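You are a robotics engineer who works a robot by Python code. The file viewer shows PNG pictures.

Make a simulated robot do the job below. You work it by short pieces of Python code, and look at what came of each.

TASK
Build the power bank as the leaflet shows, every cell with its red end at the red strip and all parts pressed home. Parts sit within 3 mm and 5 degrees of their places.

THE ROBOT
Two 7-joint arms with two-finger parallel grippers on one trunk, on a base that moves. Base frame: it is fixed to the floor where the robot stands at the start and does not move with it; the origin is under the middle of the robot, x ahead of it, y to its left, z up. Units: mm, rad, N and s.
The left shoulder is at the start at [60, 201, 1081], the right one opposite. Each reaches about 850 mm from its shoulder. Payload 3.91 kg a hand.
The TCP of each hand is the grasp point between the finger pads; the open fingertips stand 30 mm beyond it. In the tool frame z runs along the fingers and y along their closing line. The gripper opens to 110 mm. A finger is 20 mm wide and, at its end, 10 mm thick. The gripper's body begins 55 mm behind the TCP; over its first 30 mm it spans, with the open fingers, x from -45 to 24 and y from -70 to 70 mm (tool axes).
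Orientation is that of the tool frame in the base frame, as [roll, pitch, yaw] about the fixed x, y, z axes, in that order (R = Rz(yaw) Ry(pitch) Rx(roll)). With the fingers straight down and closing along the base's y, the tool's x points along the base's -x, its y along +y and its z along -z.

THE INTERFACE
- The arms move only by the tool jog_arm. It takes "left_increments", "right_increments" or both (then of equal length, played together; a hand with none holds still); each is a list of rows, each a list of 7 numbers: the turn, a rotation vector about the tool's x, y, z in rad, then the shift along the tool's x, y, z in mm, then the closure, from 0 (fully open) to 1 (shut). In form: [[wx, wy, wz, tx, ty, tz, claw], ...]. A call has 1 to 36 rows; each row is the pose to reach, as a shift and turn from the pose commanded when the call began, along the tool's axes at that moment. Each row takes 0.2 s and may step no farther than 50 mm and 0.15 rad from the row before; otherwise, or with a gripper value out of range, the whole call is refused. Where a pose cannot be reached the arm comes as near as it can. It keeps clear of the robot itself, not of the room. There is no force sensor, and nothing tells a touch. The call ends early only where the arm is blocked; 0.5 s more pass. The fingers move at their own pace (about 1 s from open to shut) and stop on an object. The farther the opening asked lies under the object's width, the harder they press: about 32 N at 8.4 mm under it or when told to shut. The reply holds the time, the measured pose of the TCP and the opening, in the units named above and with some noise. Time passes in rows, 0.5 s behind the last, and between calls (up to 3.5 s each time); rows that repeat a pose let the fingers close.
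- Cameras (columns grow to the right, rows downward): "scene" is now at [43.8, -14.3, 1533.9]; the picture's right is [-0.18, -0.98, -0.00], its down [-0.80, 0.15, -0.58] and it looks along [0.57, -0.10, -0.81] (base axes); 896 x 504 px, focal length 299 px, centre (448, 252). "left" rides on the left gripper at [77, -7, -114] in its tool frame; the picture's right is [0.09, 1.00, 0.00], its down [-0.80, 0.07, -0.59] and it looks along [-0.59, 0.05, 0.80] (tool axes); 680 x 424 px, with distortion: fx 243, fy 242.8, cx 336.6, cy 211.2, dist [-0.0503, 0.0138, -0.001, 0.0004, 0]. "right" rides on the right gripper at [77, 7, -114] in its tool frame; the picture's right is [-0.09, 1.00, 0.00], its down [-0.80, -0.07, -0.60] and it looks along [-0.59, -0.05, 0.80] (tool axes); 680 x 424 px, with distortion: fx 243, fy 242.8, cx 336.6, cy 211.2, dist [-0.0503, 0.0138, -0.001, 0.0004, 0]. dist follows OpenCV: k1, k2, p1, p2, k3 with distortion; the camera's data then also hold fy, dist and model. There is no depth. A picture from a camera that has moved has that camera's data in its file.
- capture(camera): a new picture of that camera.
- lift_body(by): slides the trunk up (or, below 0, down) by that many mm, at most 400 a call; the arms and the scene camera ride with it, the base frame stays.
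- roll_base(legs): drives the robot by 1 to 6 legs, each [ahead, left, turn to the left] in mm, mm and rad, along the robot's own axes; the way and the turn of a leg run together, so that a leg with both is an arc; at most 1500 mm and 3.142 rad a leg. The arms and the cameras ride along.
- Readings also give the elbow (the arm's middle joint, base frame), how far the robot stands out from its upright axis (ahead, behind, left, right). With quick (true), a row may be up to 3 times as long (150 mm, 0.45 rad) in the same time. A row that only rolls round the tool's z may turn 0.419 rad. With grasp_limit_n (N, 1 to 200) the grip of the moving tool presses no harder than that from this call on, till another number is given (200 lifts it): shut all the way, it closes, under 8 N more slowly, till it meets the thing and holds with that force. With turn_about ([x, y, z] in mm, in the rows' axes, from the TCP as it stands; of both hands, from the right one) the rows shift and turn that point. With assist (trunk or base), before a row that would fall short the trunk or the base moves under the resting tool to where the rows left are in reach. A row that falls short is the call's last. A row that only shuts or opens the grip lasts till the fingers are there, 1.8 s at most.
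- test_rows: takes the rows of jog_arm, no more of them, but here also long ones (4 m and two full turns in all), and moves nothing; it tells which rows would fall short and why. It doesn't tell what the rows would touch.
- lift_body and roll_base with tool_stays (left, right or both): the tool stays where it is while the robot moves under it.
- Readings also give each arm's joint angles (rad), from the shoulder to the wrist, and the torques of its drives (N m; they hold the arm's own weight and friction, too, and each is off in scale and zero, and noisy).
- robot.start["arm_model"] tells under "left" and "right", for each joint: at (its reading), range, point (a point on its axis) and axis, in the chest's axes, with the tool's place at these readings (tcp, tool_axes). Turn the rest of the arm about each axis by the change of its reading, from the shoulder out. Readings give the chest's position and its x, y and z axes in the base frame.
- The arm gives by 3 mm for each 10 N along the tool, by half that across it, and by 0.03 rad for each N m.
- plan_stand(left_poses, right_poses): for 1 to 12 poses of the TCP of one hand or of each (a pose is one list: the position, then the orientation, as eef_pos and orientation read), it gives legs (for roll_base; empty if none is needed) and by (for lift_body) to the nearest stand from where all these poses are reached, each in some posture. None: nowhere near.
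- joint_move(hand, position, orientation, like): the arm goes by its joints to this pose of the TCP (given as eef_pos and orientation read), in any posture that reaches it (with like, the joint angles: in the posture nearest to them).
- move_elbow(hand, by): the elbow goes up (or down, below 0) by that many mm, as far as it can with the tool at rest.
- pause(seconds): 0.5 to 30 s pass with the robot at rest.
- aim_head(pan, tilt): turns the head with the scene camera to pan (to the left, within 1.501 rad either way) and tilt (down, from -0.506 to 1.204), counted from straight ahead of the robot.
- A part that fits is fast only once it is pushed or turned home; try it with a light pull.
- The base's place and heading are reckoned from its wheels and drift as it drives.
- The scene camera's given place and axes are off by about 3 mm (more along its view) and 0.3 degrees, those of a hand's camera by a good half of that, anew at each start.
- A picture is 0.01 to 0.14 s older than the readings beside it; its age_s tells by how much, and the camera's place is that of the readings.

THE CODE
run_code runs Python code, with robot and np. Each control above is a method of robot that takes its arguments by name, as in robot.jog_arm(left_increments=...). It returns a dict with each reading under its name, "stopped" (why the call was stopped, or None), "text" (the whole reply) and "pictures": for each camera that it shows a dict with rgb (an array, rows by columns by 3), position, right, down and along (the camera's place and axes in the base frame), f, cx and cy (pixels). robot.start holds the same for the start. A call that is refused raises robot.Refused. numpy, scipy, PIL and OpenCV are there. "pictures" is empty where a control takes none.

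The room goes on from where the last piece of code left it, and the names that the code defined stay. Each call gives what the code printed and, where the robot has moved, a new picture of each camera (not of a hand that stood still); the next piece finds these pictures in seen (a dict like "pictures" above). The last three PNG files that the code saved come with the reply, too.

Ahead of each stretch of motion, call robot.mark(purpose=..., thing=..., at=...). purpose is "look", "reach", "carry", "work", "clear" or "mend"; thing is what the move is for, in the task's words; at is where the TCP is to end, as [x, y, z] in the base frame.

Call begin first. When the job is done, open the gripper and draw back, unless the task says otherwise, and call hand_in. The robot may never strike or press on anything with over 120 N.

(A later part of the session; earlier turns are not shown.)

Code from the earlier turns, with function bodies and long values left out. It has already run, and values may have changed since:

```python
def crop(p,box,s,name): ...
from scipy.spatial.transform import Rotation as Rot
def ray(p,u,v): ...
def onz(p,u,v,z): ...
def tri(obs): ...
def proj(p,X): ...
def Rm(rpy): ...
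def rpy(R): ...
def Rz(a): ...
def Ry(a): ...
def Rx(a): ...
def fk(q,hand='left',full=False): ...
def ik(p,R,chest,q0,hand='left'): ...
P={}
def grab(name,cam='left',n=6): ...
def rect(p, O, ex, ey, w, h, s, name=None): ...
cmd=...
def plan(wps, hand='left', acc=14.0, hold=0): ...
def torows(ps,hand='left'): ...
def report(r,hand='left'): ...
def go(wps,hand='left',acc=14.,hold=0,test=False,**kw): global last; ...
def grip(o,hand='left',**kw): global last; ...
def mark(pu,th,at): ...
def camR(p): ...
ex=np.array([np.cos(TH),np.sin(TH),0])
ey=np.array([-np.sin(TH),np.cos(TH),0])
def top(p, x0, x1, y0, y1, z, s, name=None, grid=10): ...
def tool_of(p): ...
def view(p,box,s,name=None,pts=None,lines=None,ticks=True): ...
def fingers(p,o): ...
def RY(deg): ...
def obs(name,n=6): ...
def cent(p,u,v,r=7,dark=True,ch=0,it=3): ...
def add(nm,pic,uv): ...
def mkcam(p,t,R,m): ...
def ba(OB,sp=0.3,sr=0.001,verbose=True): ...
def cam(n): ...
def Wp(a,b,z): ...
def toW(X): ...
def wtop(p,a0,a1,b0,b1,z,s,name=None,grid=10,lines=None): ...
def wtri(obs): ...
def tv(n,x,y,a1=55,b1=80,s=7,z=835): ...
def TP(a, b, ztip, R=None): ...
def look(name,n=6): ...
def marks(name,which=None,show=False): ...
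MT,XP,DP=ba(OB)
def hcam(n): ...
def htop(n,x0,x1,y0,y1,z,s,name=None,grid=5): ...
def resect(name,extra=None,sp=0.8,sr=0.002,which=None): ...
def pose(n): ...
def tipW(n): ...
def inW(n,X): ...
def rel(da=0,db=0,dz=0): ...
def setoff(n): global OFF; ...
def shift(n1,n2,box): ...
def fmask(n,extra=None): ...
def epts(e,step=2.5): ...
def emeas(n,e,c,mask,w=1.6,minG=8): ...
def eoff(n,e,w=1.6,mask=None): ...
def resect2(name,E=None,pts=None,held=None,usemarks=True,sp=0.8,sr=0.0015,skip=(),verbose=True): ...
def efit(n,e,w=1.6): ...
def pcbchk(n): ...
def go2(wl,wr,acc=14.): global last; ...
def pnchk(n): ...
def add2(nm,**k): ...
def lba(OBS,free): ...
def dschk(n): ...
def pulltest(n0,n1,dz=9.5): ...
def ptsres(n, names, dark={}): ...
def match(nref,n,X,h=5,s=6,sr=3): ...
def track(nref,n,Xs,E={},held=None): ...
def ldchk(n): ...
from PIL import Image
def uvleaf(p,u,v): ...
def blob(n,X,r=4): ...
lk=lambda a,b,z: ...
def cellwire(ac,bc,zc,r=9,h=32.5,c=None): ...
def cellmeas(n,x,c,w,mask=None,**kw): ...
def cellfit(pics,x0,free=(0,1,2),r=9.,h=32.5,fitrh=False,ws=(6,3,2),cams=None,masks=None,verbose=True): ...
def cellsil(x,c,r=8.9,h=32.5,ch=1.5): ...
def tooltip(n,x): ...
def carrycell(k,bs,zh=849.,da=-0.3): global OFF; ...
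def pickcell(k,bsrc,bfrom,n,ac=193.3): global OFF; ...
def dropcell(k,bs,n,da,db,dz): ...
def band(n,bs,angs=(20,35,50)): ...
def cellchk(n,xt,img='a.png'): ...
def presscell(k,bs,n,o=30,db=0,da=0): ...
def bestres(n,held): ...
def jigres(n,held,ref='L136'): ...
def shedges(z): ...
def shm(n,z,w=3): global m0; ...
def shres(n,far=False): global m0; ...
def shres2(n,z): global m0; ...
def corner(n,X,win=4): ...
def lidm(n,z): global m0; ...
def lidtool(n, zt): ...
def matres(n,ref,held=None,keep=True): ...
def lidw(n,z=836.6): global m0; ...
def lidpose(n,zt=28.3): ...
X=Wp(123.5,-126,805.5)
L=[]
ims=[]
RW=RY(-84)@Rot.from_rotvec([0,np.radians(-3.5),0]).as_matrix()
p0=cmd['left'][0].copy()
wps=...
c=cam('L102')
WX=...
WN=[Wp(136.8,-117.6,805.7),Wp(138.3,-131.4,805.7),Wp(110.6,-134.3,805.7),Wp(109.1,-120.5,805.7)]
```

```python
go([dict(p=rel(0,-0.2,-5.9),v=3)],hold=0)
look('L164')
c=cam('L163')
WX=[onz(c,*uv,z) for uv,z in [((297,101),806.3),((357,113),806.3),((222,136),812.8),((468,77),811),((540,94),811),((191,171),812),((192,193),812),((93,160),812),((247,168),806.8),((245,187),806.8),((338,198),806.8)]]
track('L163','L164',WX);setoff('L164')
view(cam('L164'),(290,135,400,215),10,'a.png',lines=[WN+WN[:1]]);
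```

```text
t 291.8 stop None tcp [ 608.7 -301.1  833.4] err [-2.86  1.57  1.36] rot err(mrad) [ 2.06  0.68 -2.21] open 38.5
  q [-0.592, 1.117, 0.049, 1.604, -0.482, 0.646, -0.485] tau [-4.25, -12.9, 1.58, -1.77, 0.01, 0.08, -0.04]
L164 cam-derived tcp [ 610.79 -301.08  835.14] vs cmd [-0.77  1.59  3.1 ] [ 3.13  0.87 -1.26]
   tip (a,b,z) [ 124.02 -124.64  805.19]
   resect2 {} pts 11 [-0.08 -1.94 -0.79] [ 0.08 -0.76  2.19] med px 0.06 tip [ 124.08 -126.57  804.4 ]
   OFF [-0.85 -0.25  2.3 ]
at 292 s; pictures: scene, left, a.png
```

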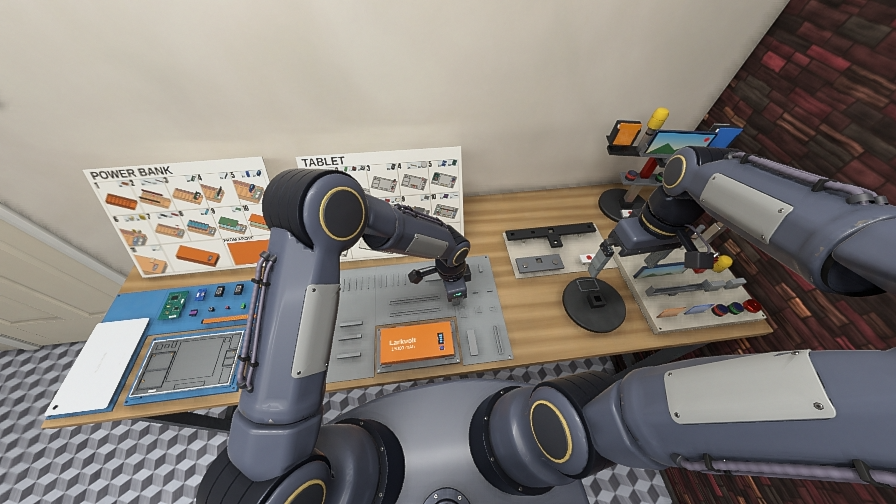

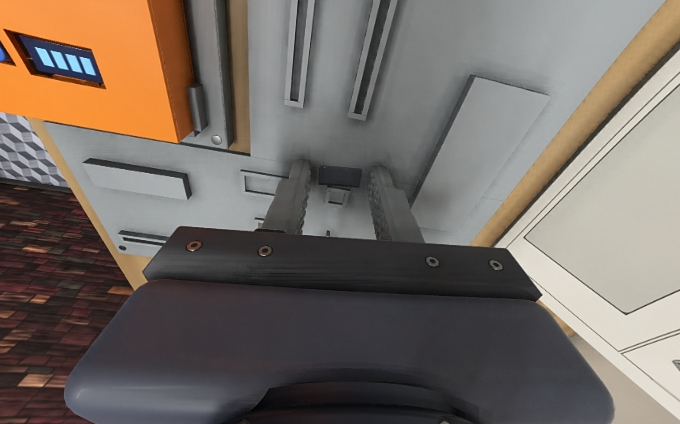

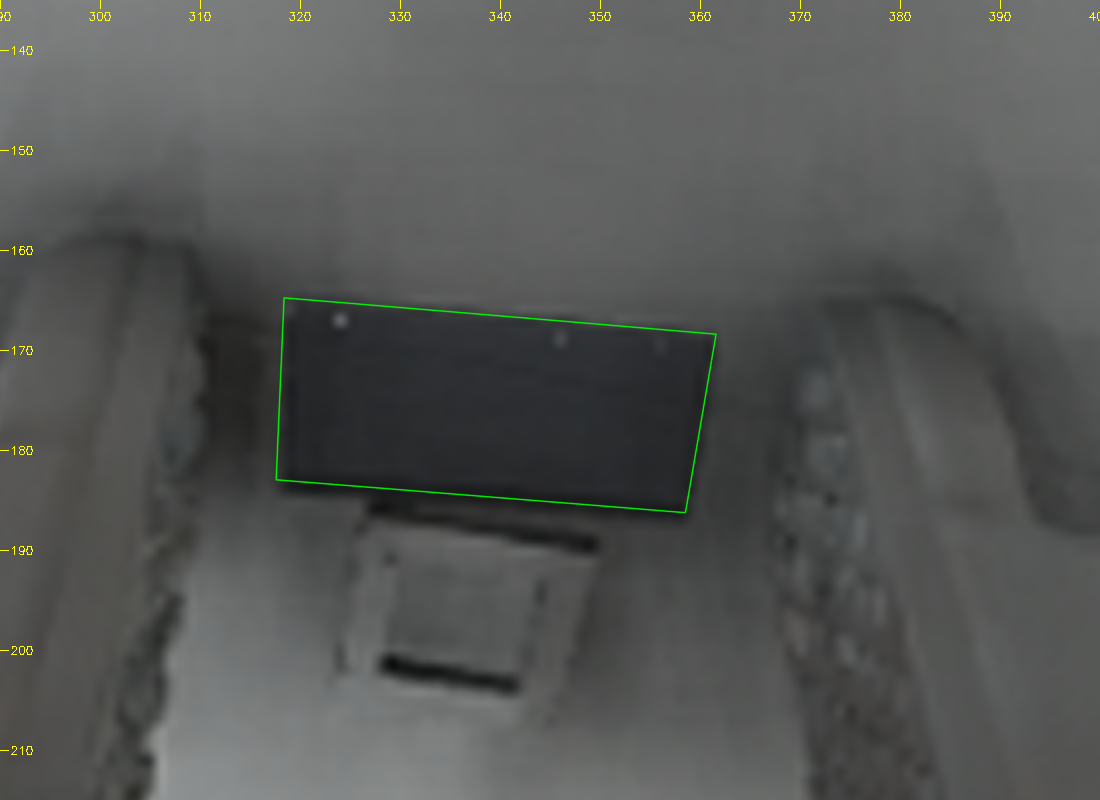

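```python
grip(22,grasp_limit_n=11)
look('L165');track('L163','L165',WX);setoff('L165')
view(cam('L165'),(290,135,400,215),10,'a.png',lines=[WN+WN[:1]]);
```

```text
t 293.1 stop None tcp [ 609.1 -301.3  833.4] err [-2.46  1.37  1.36] rot err(mrad) [3.06 0.74 3.79] open 27.4
  q [-0.592, 1.119, 0.051, 1.6, -0.48, 0.649, -0.485] tau [-4.28, -12.65, 2.23, -2.49, 0.13, -0.18, -0.04]
L165 cam-derived tcp [ 611.2  -301.27  835.14] vs cmd [-0.36  1.41  3.1 ] [ 4.14  2.23 -0.57]
   tip (a,b,z) [ 124.4  -124.77  805.19]
   resect2 {} pts 11 [-0.16 -1.95 -0.79] [ 0.05 -0.92  2.25] med px 0.04 tip [ 124.38 -126.72  804.41]
   OFF [-0.55 -0.42  2.31]
at 293 s; pictures: scene, left, a.png
```

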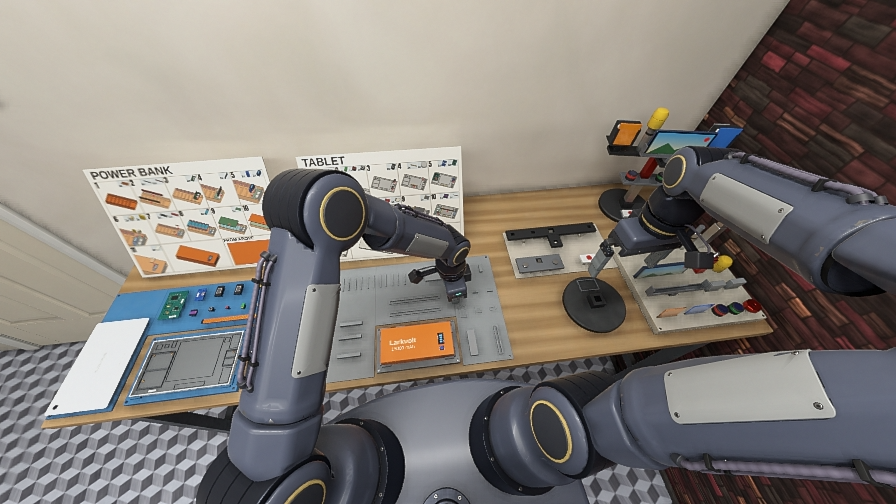

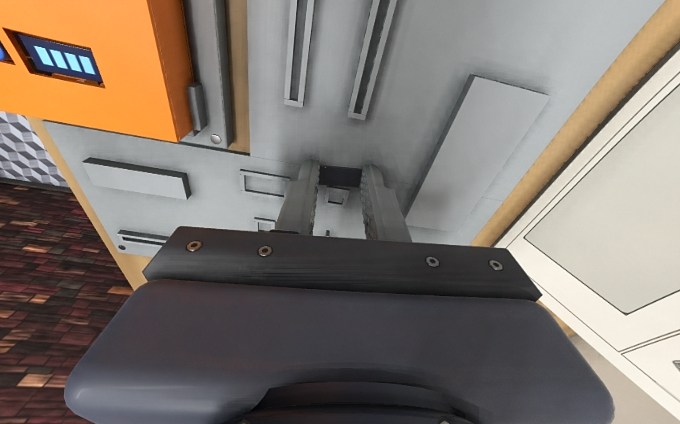

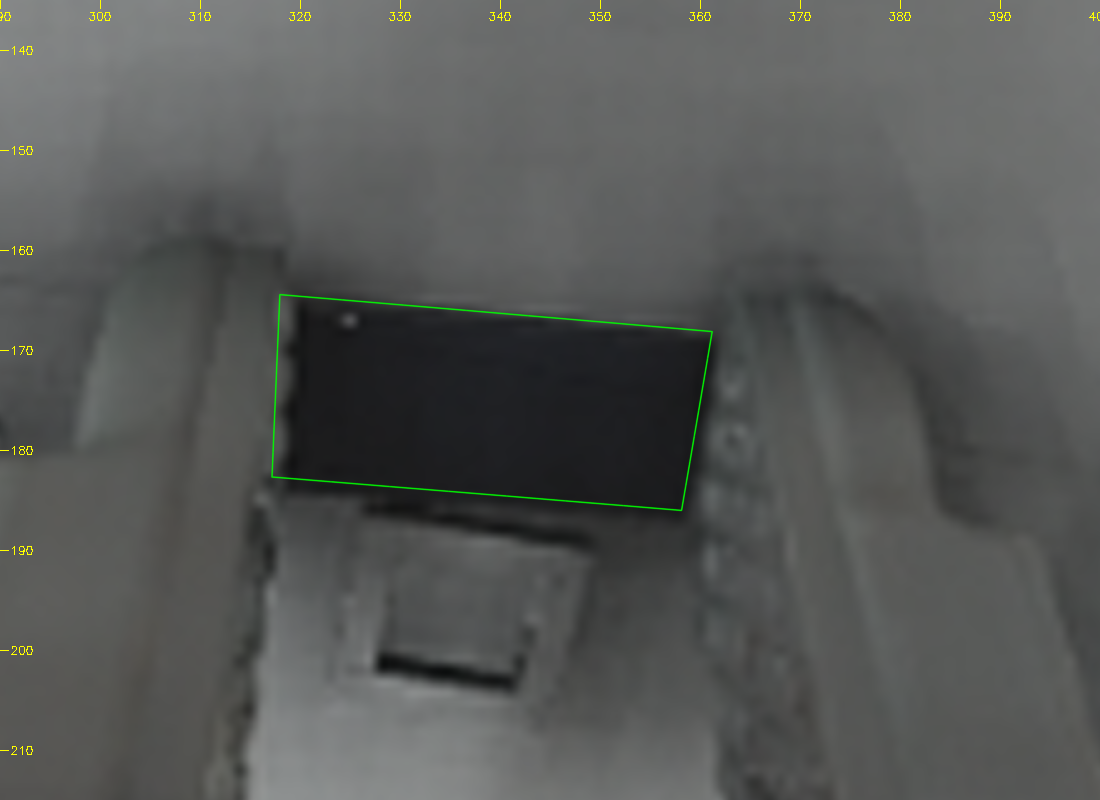

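```python
p0=cmd['left'][0].copy();OFF=np.array([-0.9,0.2,2.2])
RP=RY(-90.15)
mark('carry','window',TP(0.7,-76.3,837))
wps=[dict(p=p0+[0,0,46],v=14,b=25),dict(p=TP(6,-78,851),R=RP,v=34,b=8),dict(p=TP(0.7,-76.0,841),v=7)]
go(wps,hold=1,acc=10)
look('L166')
view(cam('L166'),(290,135,400,215),10,'a.png');
```

```text
t 295.8 stop None tcp [ 490.6 -246.4  868.6] err [-0.93  0.75 -0.2 ] rot err(mrad) [2.47 7.45 0.17] open 27.4
  q [-0.757, 0.876, 0.021, 2.056, -0.539, 0.527, -0.342] tau [-2.92, -10.37, 1.3, -1.83, -0.04, -0.05, -0.05]
L166 cam-derived tcp [ 490.76 -247.92  870.01] vs cmd [-0.77 -0.77  1.21] [2.32 7.53 1.31]
   tip (a,b,z) [  0.65 -76.9  840.01]
at 296 s; pictures: scene, left, a.png
```

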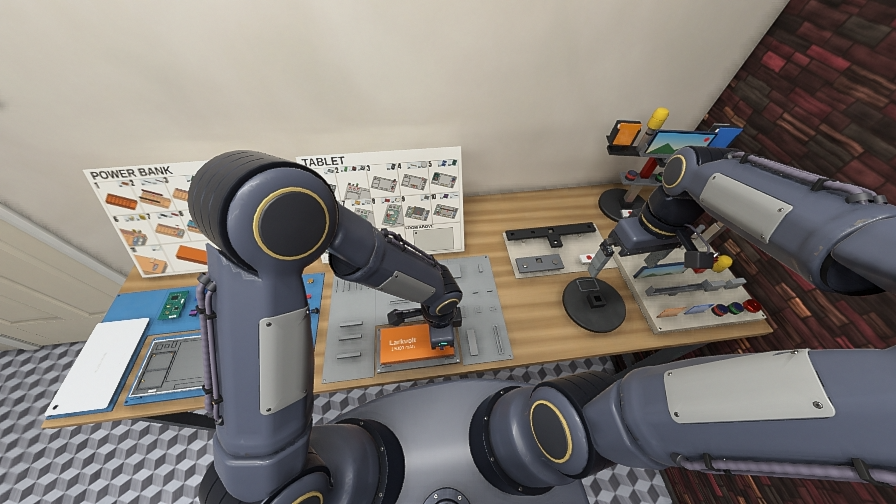

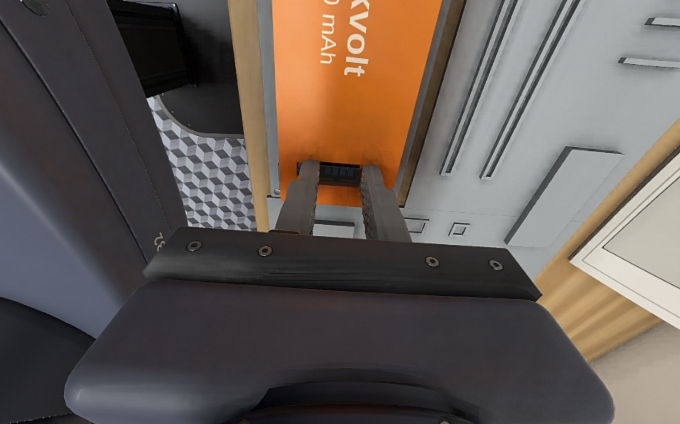

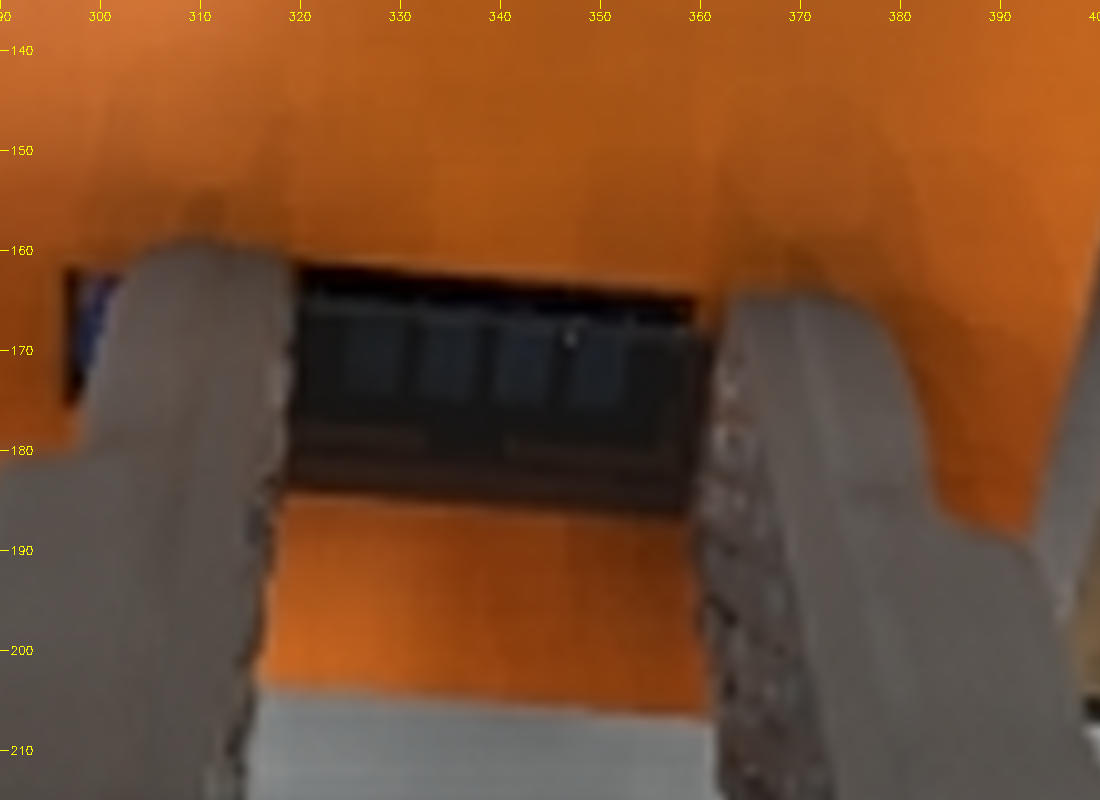

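```python
EL={'near':['a',-40.13,836.6,-98,30,(1,-.3,-.7)],'far':['a',39.67,836.6,-98,30,(-1,.3,.7)],'end':['b',-103.1,836.6,-36,36,(1,-.3,-.7)],'hole':['b',-69.15,836.6,-12,12,(1,.3,0)]}
def lidres(n,skip=()):
    DP.pop(n,None)
    resect3(n,init=np.r_[-0.9*ex,0,0,0],E=EL,usemarks=False,skip=skip,sp=1.2,sr=0.002)
    resect3(n,init=DP[n].copy(),E=EL,usemarks=False,skip=skip,sp=1.2,sr=0.002,verbose=False);setoff(n)
lidres('L166')
m0=fmask('L166')
for k,e in EL.items(): print(k,efit('L166',e,2))
# hole size from the lid on its rest
for n in('L127','L131','L143'):
    m0=fmask(n);print(n)
    for k,e in {'h-':['a',90.6,814.8,134,158,(-1,0,0)],'h+':['a',104.7,814.8,134,158,(1,0,0)],'hb-':['b',132.3,814.8,92,103,(-1,0,0)],'hb+':['b',160.8,814.8,92,103,(1,0,0)],'end':['a',124.6,814.8,112,180,(-1,0,0)],'r':['b',106.7,814.8,60,120,(1,-.3,-.7)],'l':['b',186.9,814.8,60,120,(-1,.3,.7)]}.items():
        print('   ',k,efit(n,e,2))
hc=hcam('L166')
for u,v,z in[(340,166.2,30.17),(340,185.6,29.0)]:
    o,d=ray(hc,u,v);print(o+d*(z-o[2])/d[2])
htop('L166',-14,14,-20,20,30,30,'a.png',grid=2);
```

```text
resect2 {'near': 37, 'far': 37, 'end': 10, 'hole': 8} pts 0 [0.21 0.21 0.29] [ 0.11 -0.02  2.24] med px 0.1 tip [  0.85 -76.68 840.3 ]
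   OFF [-0.8  -0.49  1.49]
near val -40.13 sd 0.10 n 37 slope 0.0022
far val 39.67 sd 0.10 n 37 slope 0.0035
end val -103.10 sd 0.09 n 10 slope -0.0033
hole val -69.15 sd 0.09 n 8 slope 0.0023
L127
    h- val 90.49 sd 0.04 n 9 slope 0.0051
    h+ val 105.11 sd 0.06 n 9 slope 0.0032
    hb- val 132.35 sd 0.04 n 4 slope -0.0056
    hb+ val 160.86 sd 0.03 n 4 slope -0.0010
    end val 124.79 sd 0.10 n 22 slope 0.0036
    r val 106.45 sd 0.08 n 24 slope -0.0007
    l None
L131
    h- val 90.41 sd 0.03 n 9 slope 0.0025
    h+ val 105.13 sd 0.06 n 9 slope 0.0047
    hb- val 132.27 sd 0.08 n 4 slope -0.0109
    hb+ val 160.91 sd 0.08 n 4 slope 0.0031
    end val 124.92 sd 0.09 n 25 slope 0.0015
    r val 106.38 sd 0.09 n 22 slope 0.0004
    l val 186.79 sd 0.05 n 24 slope -0.0010
L143
    h- val 90.84 sd 0.04 n 6 slope -0.0055
    h+ val 105.31 sd 0.46 n 7 slope -0.0471
    hb- val 132.41 sd 0.04 n 4 slope -0.0087
    hb+ None
    end val 124.99 sd 0.05 n 17 slope 0.0011
    r val 106.70 sd 0.06 n 24 slope 0.0013
    l None
[ 6.83 -0.29 30.17]
[-6.99  1.05 29.  ]
at 296 s; pictures: a.png
```

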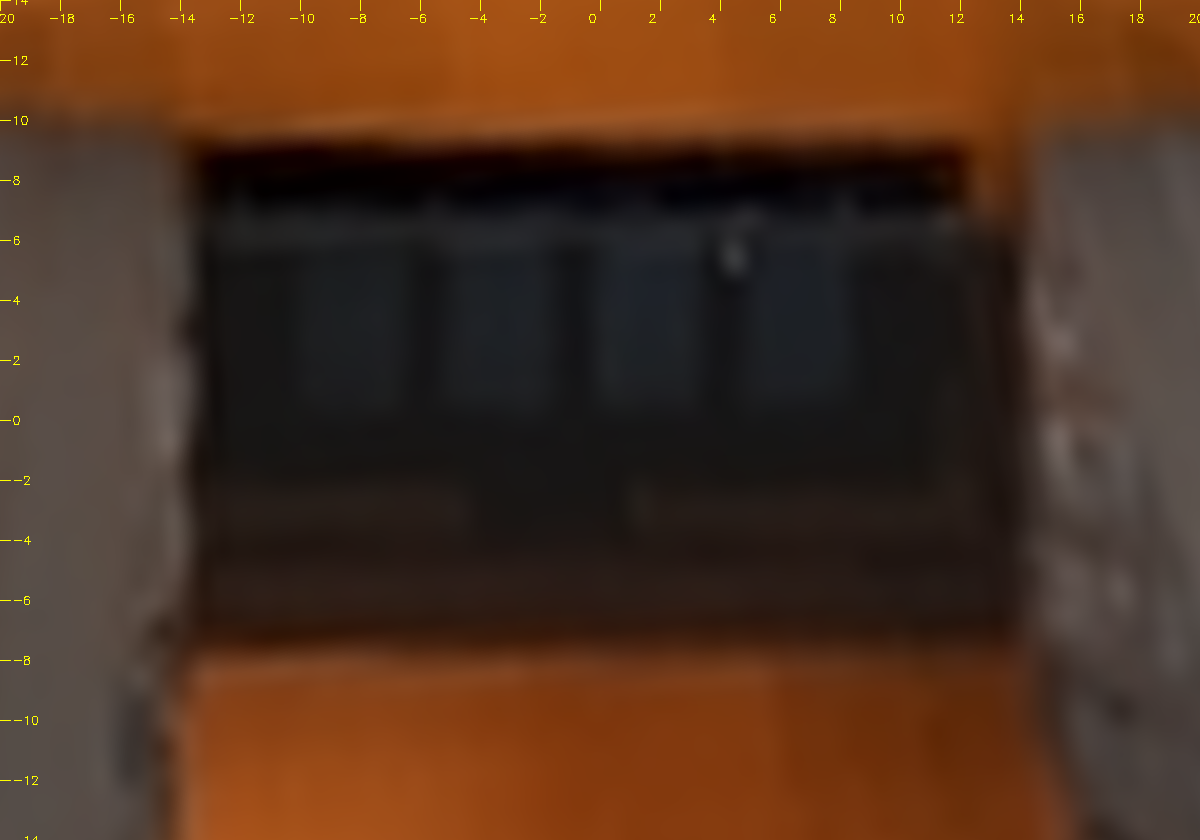

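```python
go([dict(p=rel(-0.8,0.6,-1.9),v=1.5)],hold=0)
look('L167');lidres('L167')
WT=[(6.85,-13.7,30.17),(6.85,14.1,30.17),(-6.95,-13.7,31.0),(-6.95,14.1,31.0),(0,0.2,30.6)]
print(inW('L167',WT))
htop('L167',-14,14,-20,20,30,30,'a.png',grid=2);
```

```text
t 296.4 stop None tcp [ 490.3 -246.5  867.4] err [-0.47  0.01  0.5 ] rot err(mrad) [2.46 7.46 2.17] open 27.4
  q [-0.757, 0.881, 0.017, 2.059, -0.543, 0.52, -0.339] tau [-3.3, -10.03, 0.97, -1.75, -0.07, -0.05, -0.03]
L167 cam-derived tcp [ 490.33 -247.79  869.19] vs cmd [-0.44 -1.28  2.29] [2.57 8.54 1.14]
   tip (a,b,z) [  0.19 -76.79 839.19]
   resect2 {'near': 37, 'far': 37, 'end': 10, 'hole': 7} pts 0 [-0.16  0.56 -0.76] [ 1.01 -0.    2.46] med px 0.11 tip [ -0.01 -76.22 838.42]
   OFF [-0.86 -0.63  1.52]
[[-13.72 -69.39 838.39]
 [ 14.08 -69.36 838.15]
 [-13.71 -83.18 837.52]
 [ 14.09 -83.16 837.28]
 [  0.19 -76.22 837.82]]
at 296 s; pictures: scene, a.png
```

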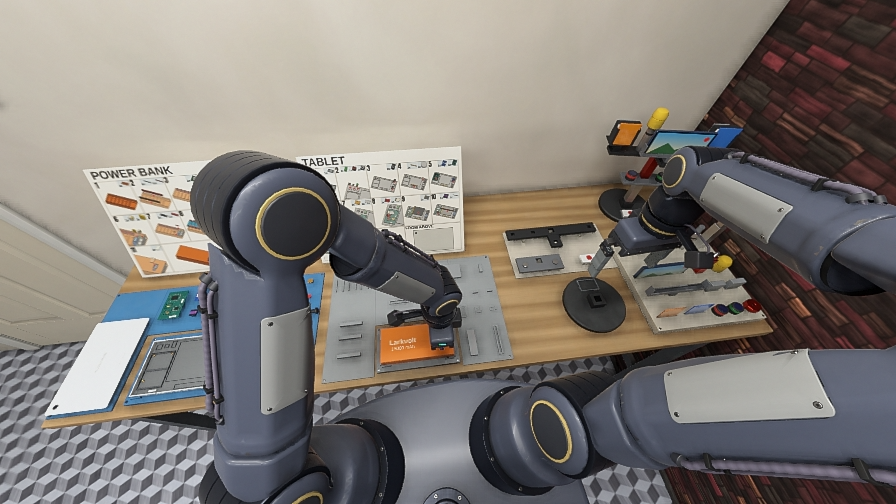

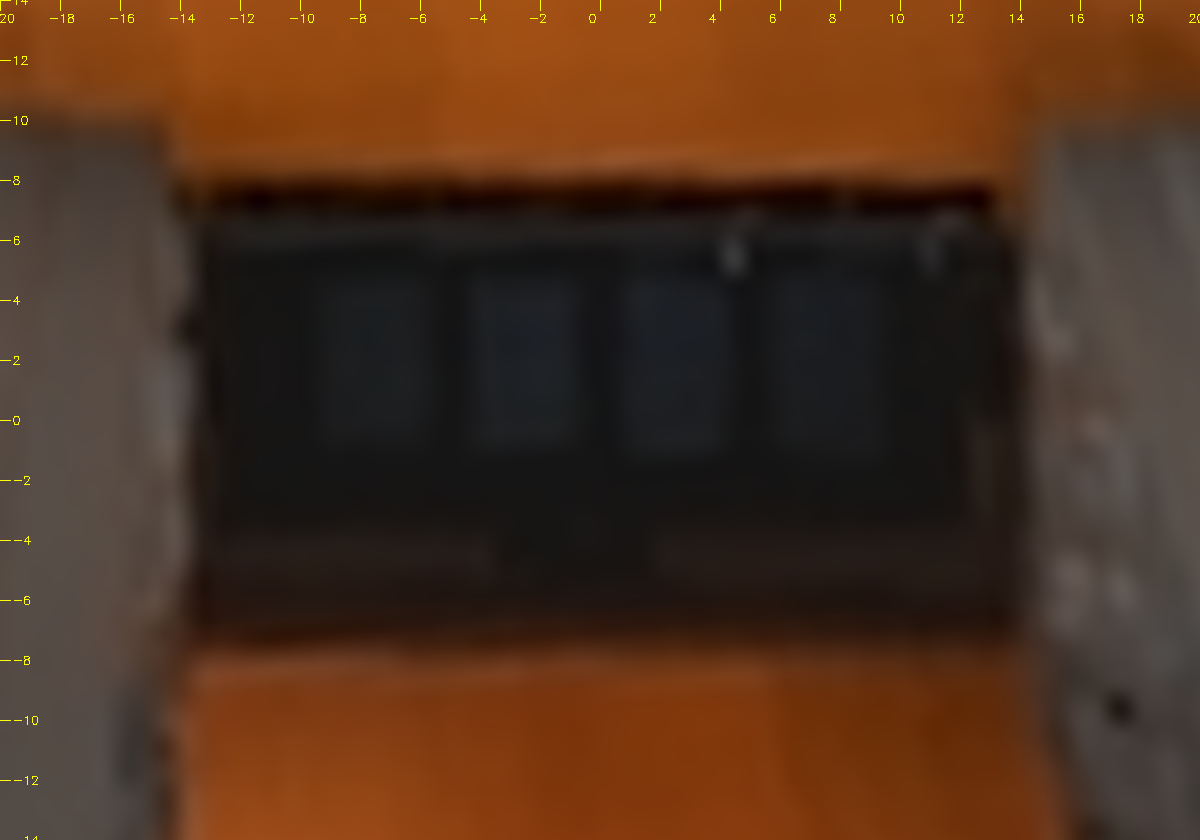

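```python
go([dict(p=rel(-0.35,0.1,-1.6),v=1.0)],hold=0)
look('L168');lidres('L168',skip=('hole',))
print(inW('L168',WT))
htop('L168',-14,14,-20,20,30,30,'a.png',grid=2);
```

```text
t 297.0 stop None tcp [ 489.6 -246.6  868.5] err [-0.83 -0.21  3.2 ] rot err(mrad) [2.47 7.45 0.17] open 27.4
  q [-0.761, 0.881, 0.016, 2.063, -0.545, 0.513, -0.337] tau [-2.27, -9.28, 0.76, -1.54, -0.11, -0.09, -0.09]
L168 cam-derived tcp [ 489.07 -246.56  869.17] vs cmd [-1.36 -0.17  3.87] [2.87 7.08 0.77]
   tip (a,b,z) [ -1.1  -75.63 839.17]
   resect2 {'near': 35, 'far': 37, 'end': 10} pts 0 [ 0.13  0.04 -1.41] [-0.44  0.06  2.34] med px 0.1 tip [ -0.97 -75.59 837.75]
   OFF [-1.44 -0.07  2.45]
[[-14.68 -68.75 837.69]
 [ 13.12 -68.74 837.49]
 [-14.68 -82.55 836.84]
 [ 13.12 -82.54 836.63]
 [ -0.78 -75.6  837.15]]
at 297 s; pictures: scene, a.png
```

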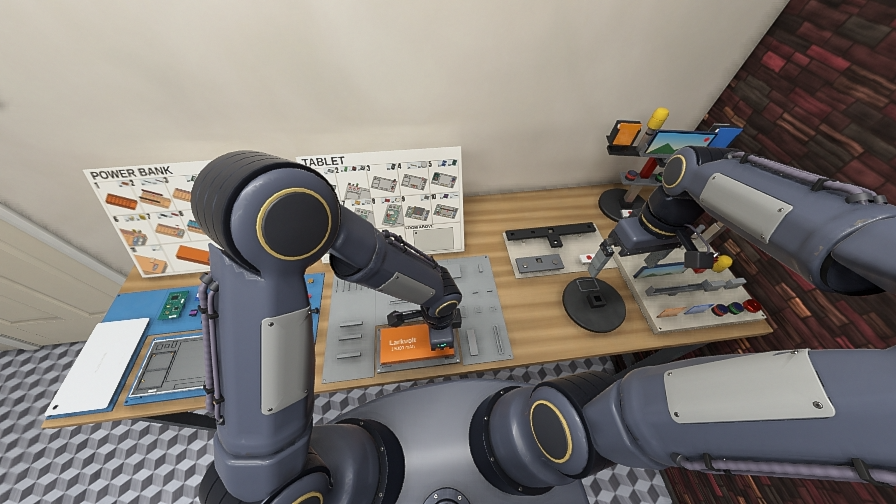

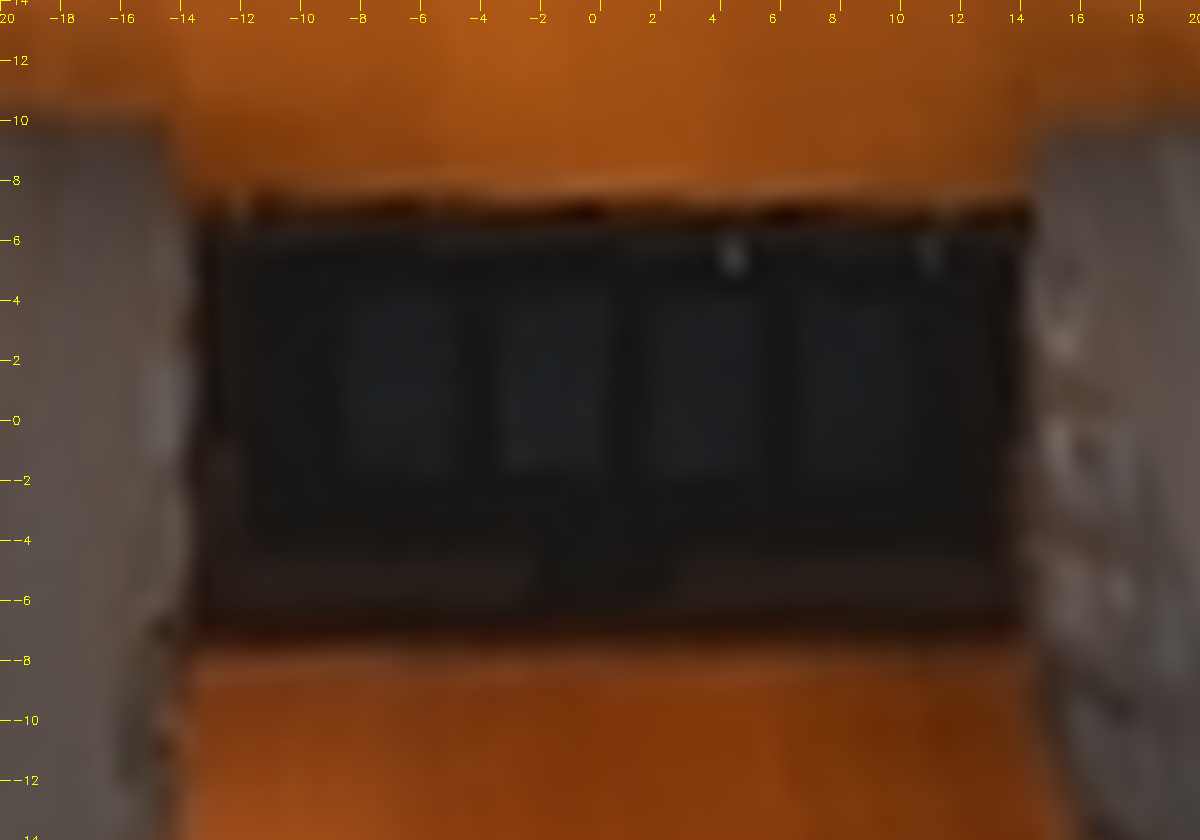

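```python
go([dict(p=rel(0.35,-0.25,-0.1),v=0.6)],hold=1)
look('L169');lidres('L169',skip=('hole',))
print(inW('L169',WT))
htop('L169',-14,14,-20,20,30,30,'a.png',grid=2);
```

```text
t 297.5 stop None tcp [ 489.6 -246.5  868.5] err [-1.16  0.16  3.3 ] rot err(mrad) [2.46 7.46 2.17] open 27.4
  q [-0.759, 0.881, 0.017, 2.063, -0.543, 0.513, -0.337] tau [-2.58, -9.79, 0.97, -1.67, -0.06, 0.12, -0.08]
L169 cam-derived tcp [ 489.08 -246.49  869.18] vs cmd [-1.69  0.17  3.98] [2.6  8.09 1.04]
   tip (a,b,z) [ -1.13 -75.56 839.19]
   resect2 {'near': 35, 'far': 37, 'end': 10} pts 0 [ 0.13  0.08 -1.47] [-0.47  0.02  2.28] med px 0.1 tip [ -1.01 -75.5  837.71]
   OFF [-1.8   0.32  2.51]
[[-14.71 -68.64 837.66]
 [ 13.09 -68.62 837.43]
 [-14.71 -82.44 836.81]
 [ 13.09 -82.42 836.58]
 [ -0.81 -75.48 837.11]]
at 298 s; pictures: scene, a.png
```

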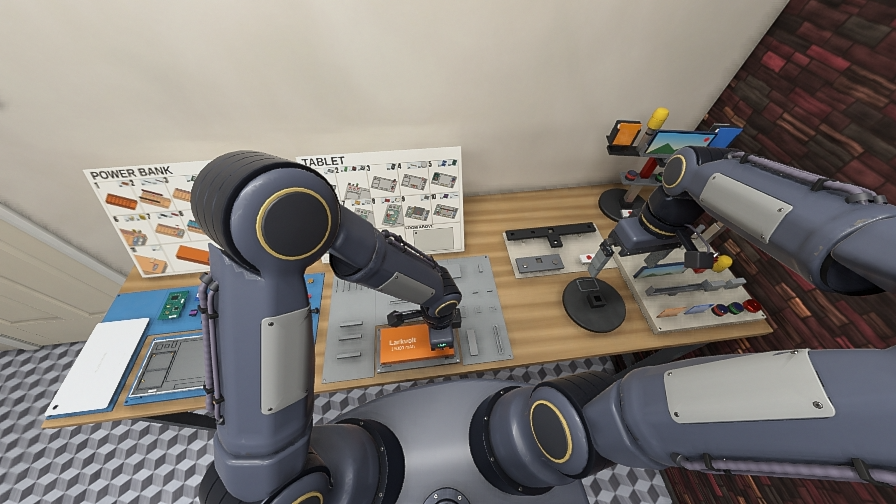

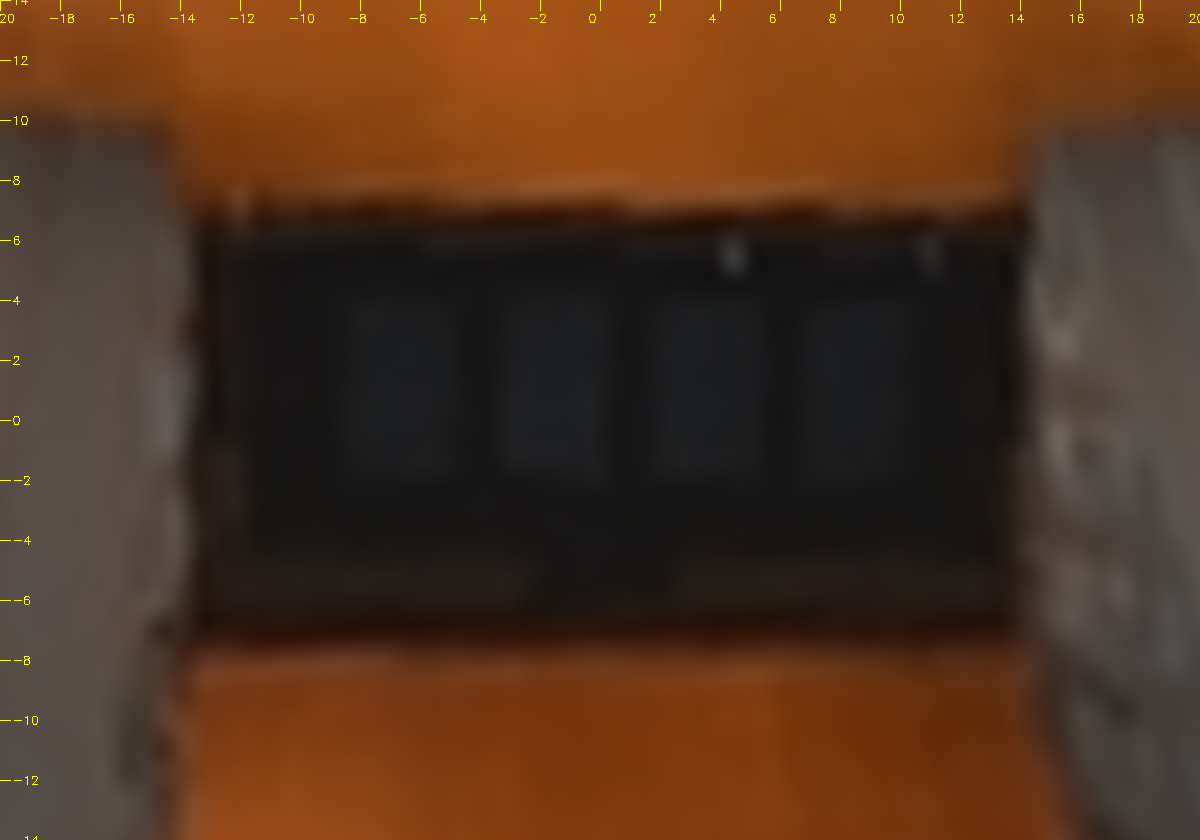

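```python
look('L170'); lidres('L170',skip=('hole',))
print(inW('L170',WT))
c=cam('L170')
Image.fromarray(c['rgb']).resize((1360,848),Image.LANCZOS).save('a.png')
wtop('L170',-35,35,-105,-50,836.6,14,'b.png',grid=5)
```

```text
L170 cam-derived tcp [ 489.08 -246.49  869.18] vs cmd [-1.69  0.17  3.98] [2.6  8.09 1.04]
   tip (a,b,z) [ -1.13 -75.56 839.19]
   resect2 {'near': 35, 'far': 37, 'end': 10} pts 0 [ 0.13  0.09 -1.48] [-0.48 -0.01  2.3 ] med px 0.1 tip [ -1.01 -75.48 837.71]
   OFF [-1.8   0.32  2.5 ]
[[-14.71 -68.65 837.66]
 [ 13.09 -68.63 837.43]
 [-14.71 -82.44 836.8 ]
 [ 13.09 -82.42 836.58]
 [ -0.81 -75.49 837.1 ]]
at 298 s; pictures: a.png, b.png
```

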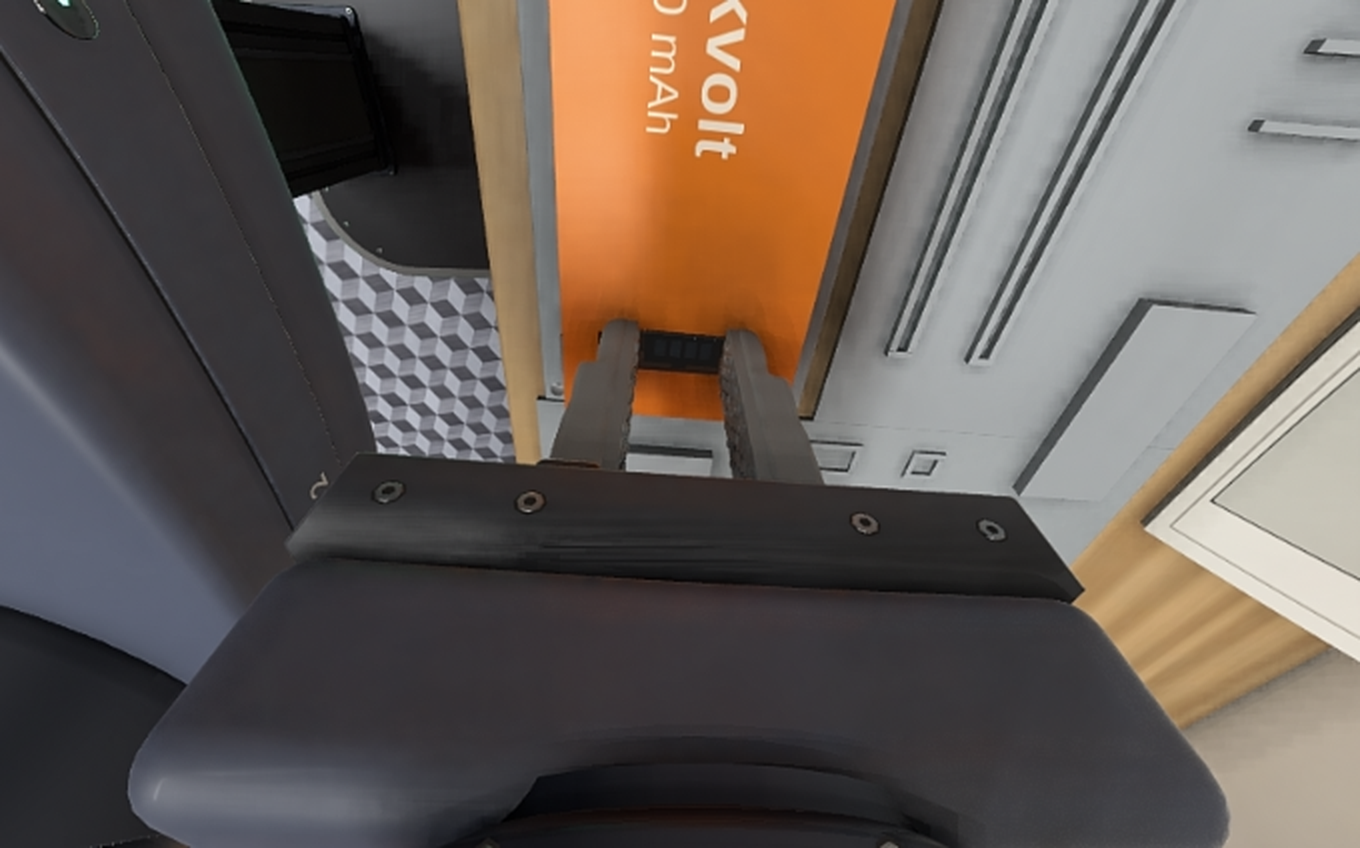

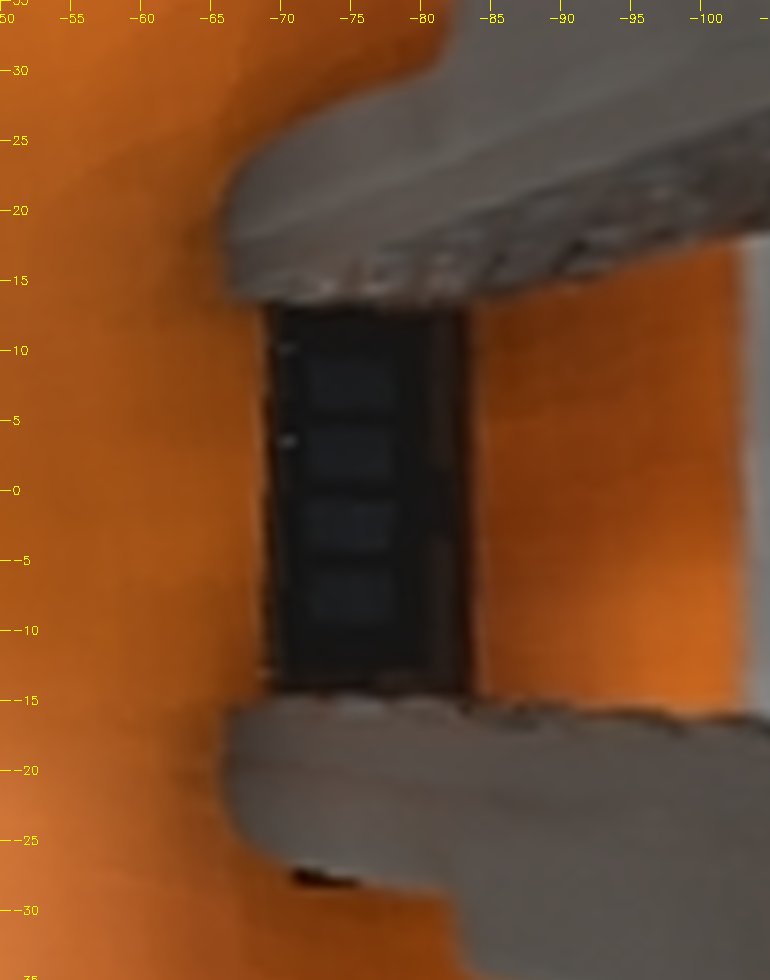

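```python
mark('carry','window',rel(0.35,-0.5,0.3))
go([dict(p=rel(0.35,-0.5,0.3))],hold=1)
look('L171'); lidres('L171',skip=('hole',))
print(inW('L171',WT))
wtop('L171',-35,35,-105,-50,836.6,14,'b.png',grid=5)
```

```text
t 298.0 stop None tcp [ 489.7 -246.5  868.5] err [-1.38  0.68  3.  ] rot err(mrad) [2.46 7.46 2.17] open 27.4
  q [-0.759, 0.881, 0.017, 2.063, -0.543, 0.513, -0.337] tau [-2.67, -9.79, 0.95, -1.69, -0.07, 0.12, -0.09]
L171 cam-derived tcp [ 489.08 -246.49  869.18] vs cmd [-2.    0.69  3.68] [2.6  8.13 1.16]
   tip (a,b,z) [ -1.13 -75.56 839.19]
   resect2 {'near': 35, 'far': 37, 'end': 10} pts 0 [ 0.14  0.09 -1.48] [-0.5   0.02  2.32] med px 0.11 tip [ -0.99 -75.48 837.71]
   OFF [-2.11  0.84  2.21]
[[-14.7  -68.64 837.67]
 [ 13.1  -68.62 837.44]
 [-14.7  -82.44 836.81]
 [ 13.1  -82.42 836.58]
 [ -0.8  -75.48 837.11]]
at 298 s; pictures: scene, b.png
```

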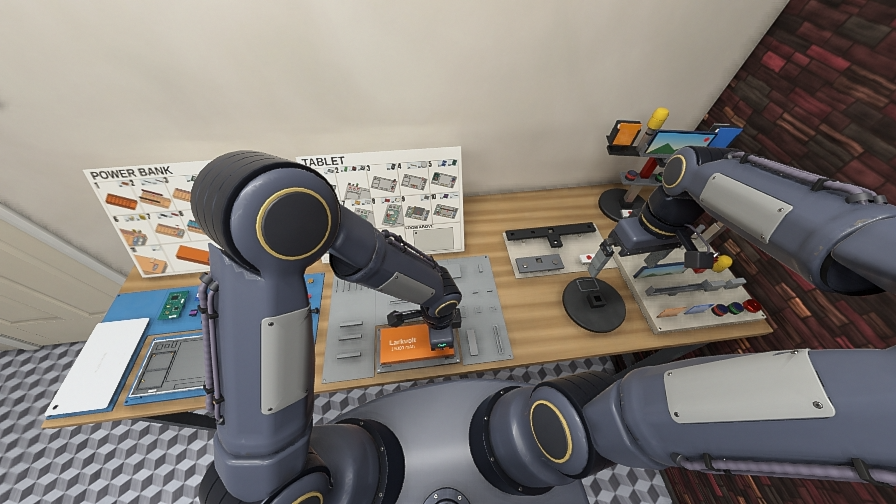

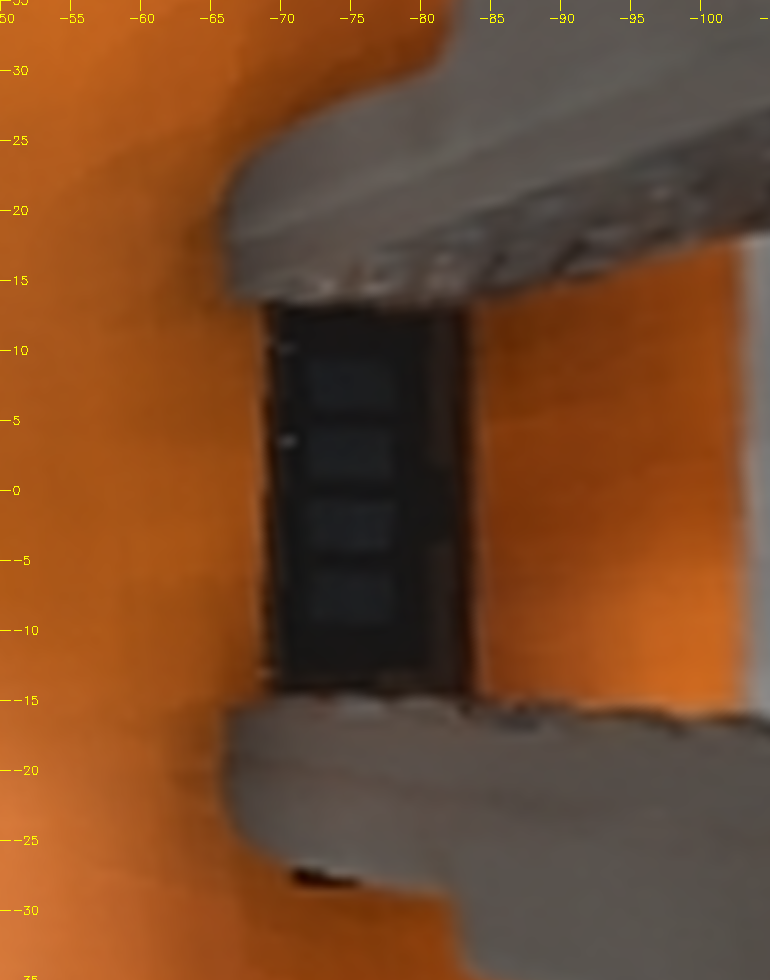

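```python
go([dict(p=rel(0.4,-0.5,0.25))],hold=1)
look('L172'); lidres('L172',skip=('hole',))
print(inW('L172',WT))
wtop('L172',-35,35,-105,-50,836.6,14,'b.png',grid=5)
```

```text
t 298.5 stop None tcp [ 490.4 -246.6  868.4] err [-1.05  1.1   2.65] rot err(mrad) [2.47 7.45 0.17] open 27.4
  q [-0.757, 0.883, 0.017, 2.059, -0.543, 0.518, -0.339] tau [-3.46, -9.82, 1.22, -2.21, 0.0, 0.04, -0.02]
L172 cam-derived tcp [ 490.87 -247.06  867.44] vs cmd [-0.58  0.64  1.69] [1.93 7.76 1.83]
   tip (a,b,z) [  0.71 -76.05 837.44]
   resect2 {'near': 37, 'far': 37, 'end': 10} pts 0 [-0.62 -0.19  0.61] [-0.18  0.08  2.06] med px 0.1 tip [  0.1  -76.29 838.04]
   OFF [-1.44  0.49  2.29]
[[-13.61 -69.46 837.99]
 [ 14.19 -69.42 837.77]
 [-13.6  -83.26 837.14]
 [ 14.2  -83.22 836.92]
 [  0.29 -76.29 837.44]]
at 299 s; pictures: scene, b.png
```

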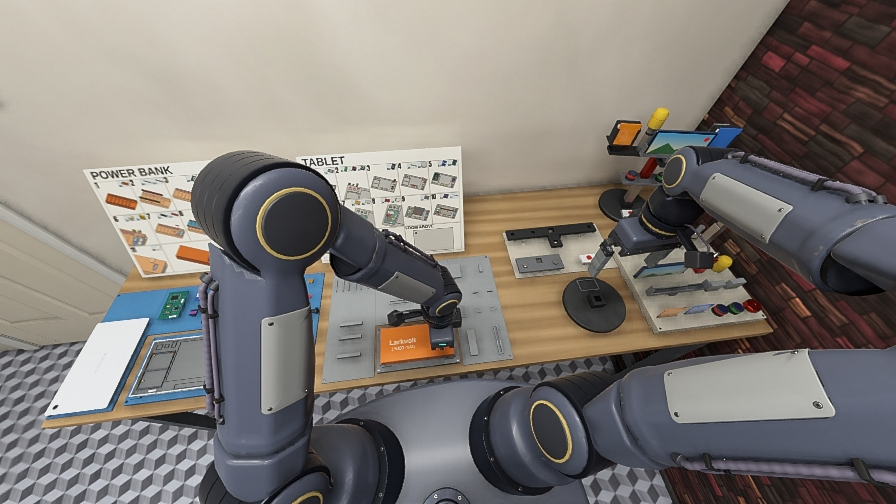

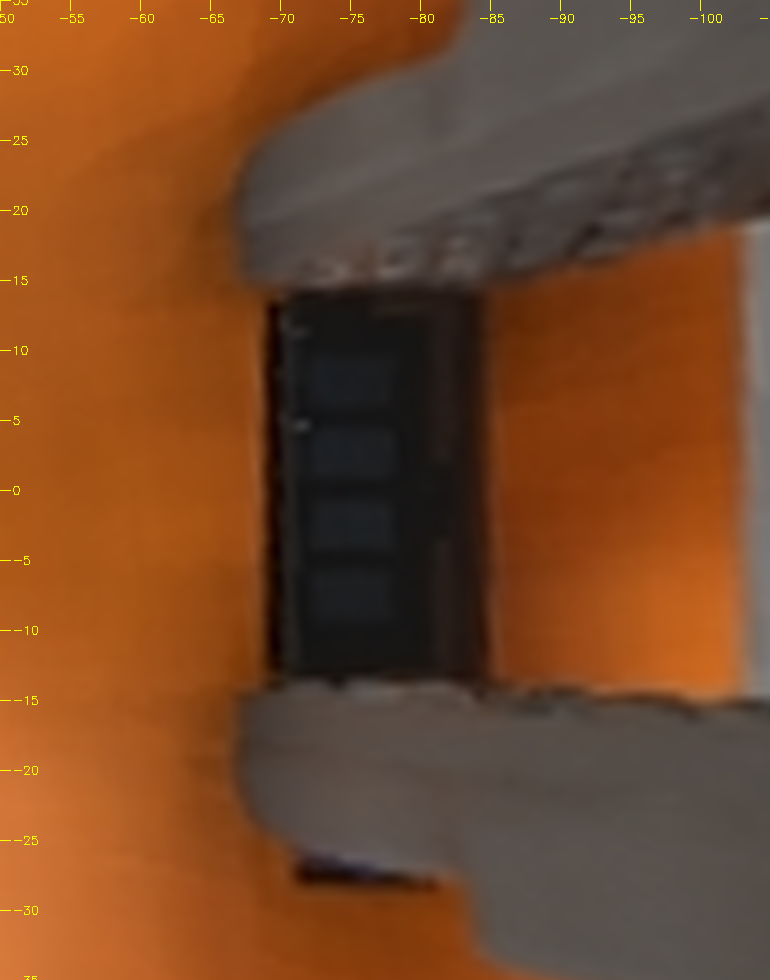

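```python
go([dict(p=rel(-0.7,0.35,-0.5))],hold=1)
look('L173'); lidres('L173',skip=('hole',))
print(inW('L173',WT))
wtop('L173',-35,35,-105,-50,836.6,14,'b.png',grid=5)
```

```text
t 299.0 stop None tcp [ 489.7 -245.1  867. ] err [-1.07  2.21  1.75] rot err(mrad) [2.47 7.45 0.17] open 27.4
  q [-0.757, 0.881, 0.017, 2.061, -0.545, 0.515, -0.34] tau [-2.38, -10.31, 1.02, -1.59, -0.02, 0.11, -0.08]
L173 cam-derived tcp [ 490.93 -244.33  868.35] vs cmd [0.16 2.98 3.1 ] [3.09 6.93 3.96]
   tip (a,b,z) [  0.63 -73.28 838.35]
   resect2 {'near': 36, 'far': 37, 'end': 10} pts 0 [-0.5  -2.05 -0.58] [-0.81  0.06  1.06] med px 0.1 tip [  0.25 -75.39 837.77]
   OFF [-0.55  0.99  2.52]
[[-13.47 -68.57 837.71]
 [ 14.33 -68.5  837.51]
 [-13.44 -82.37 836.85]
 [ 14.36 -82.3  836.65]
 [  0.44 -75.39 837.16]]
at 299 s; pictures: scene, b.png
```

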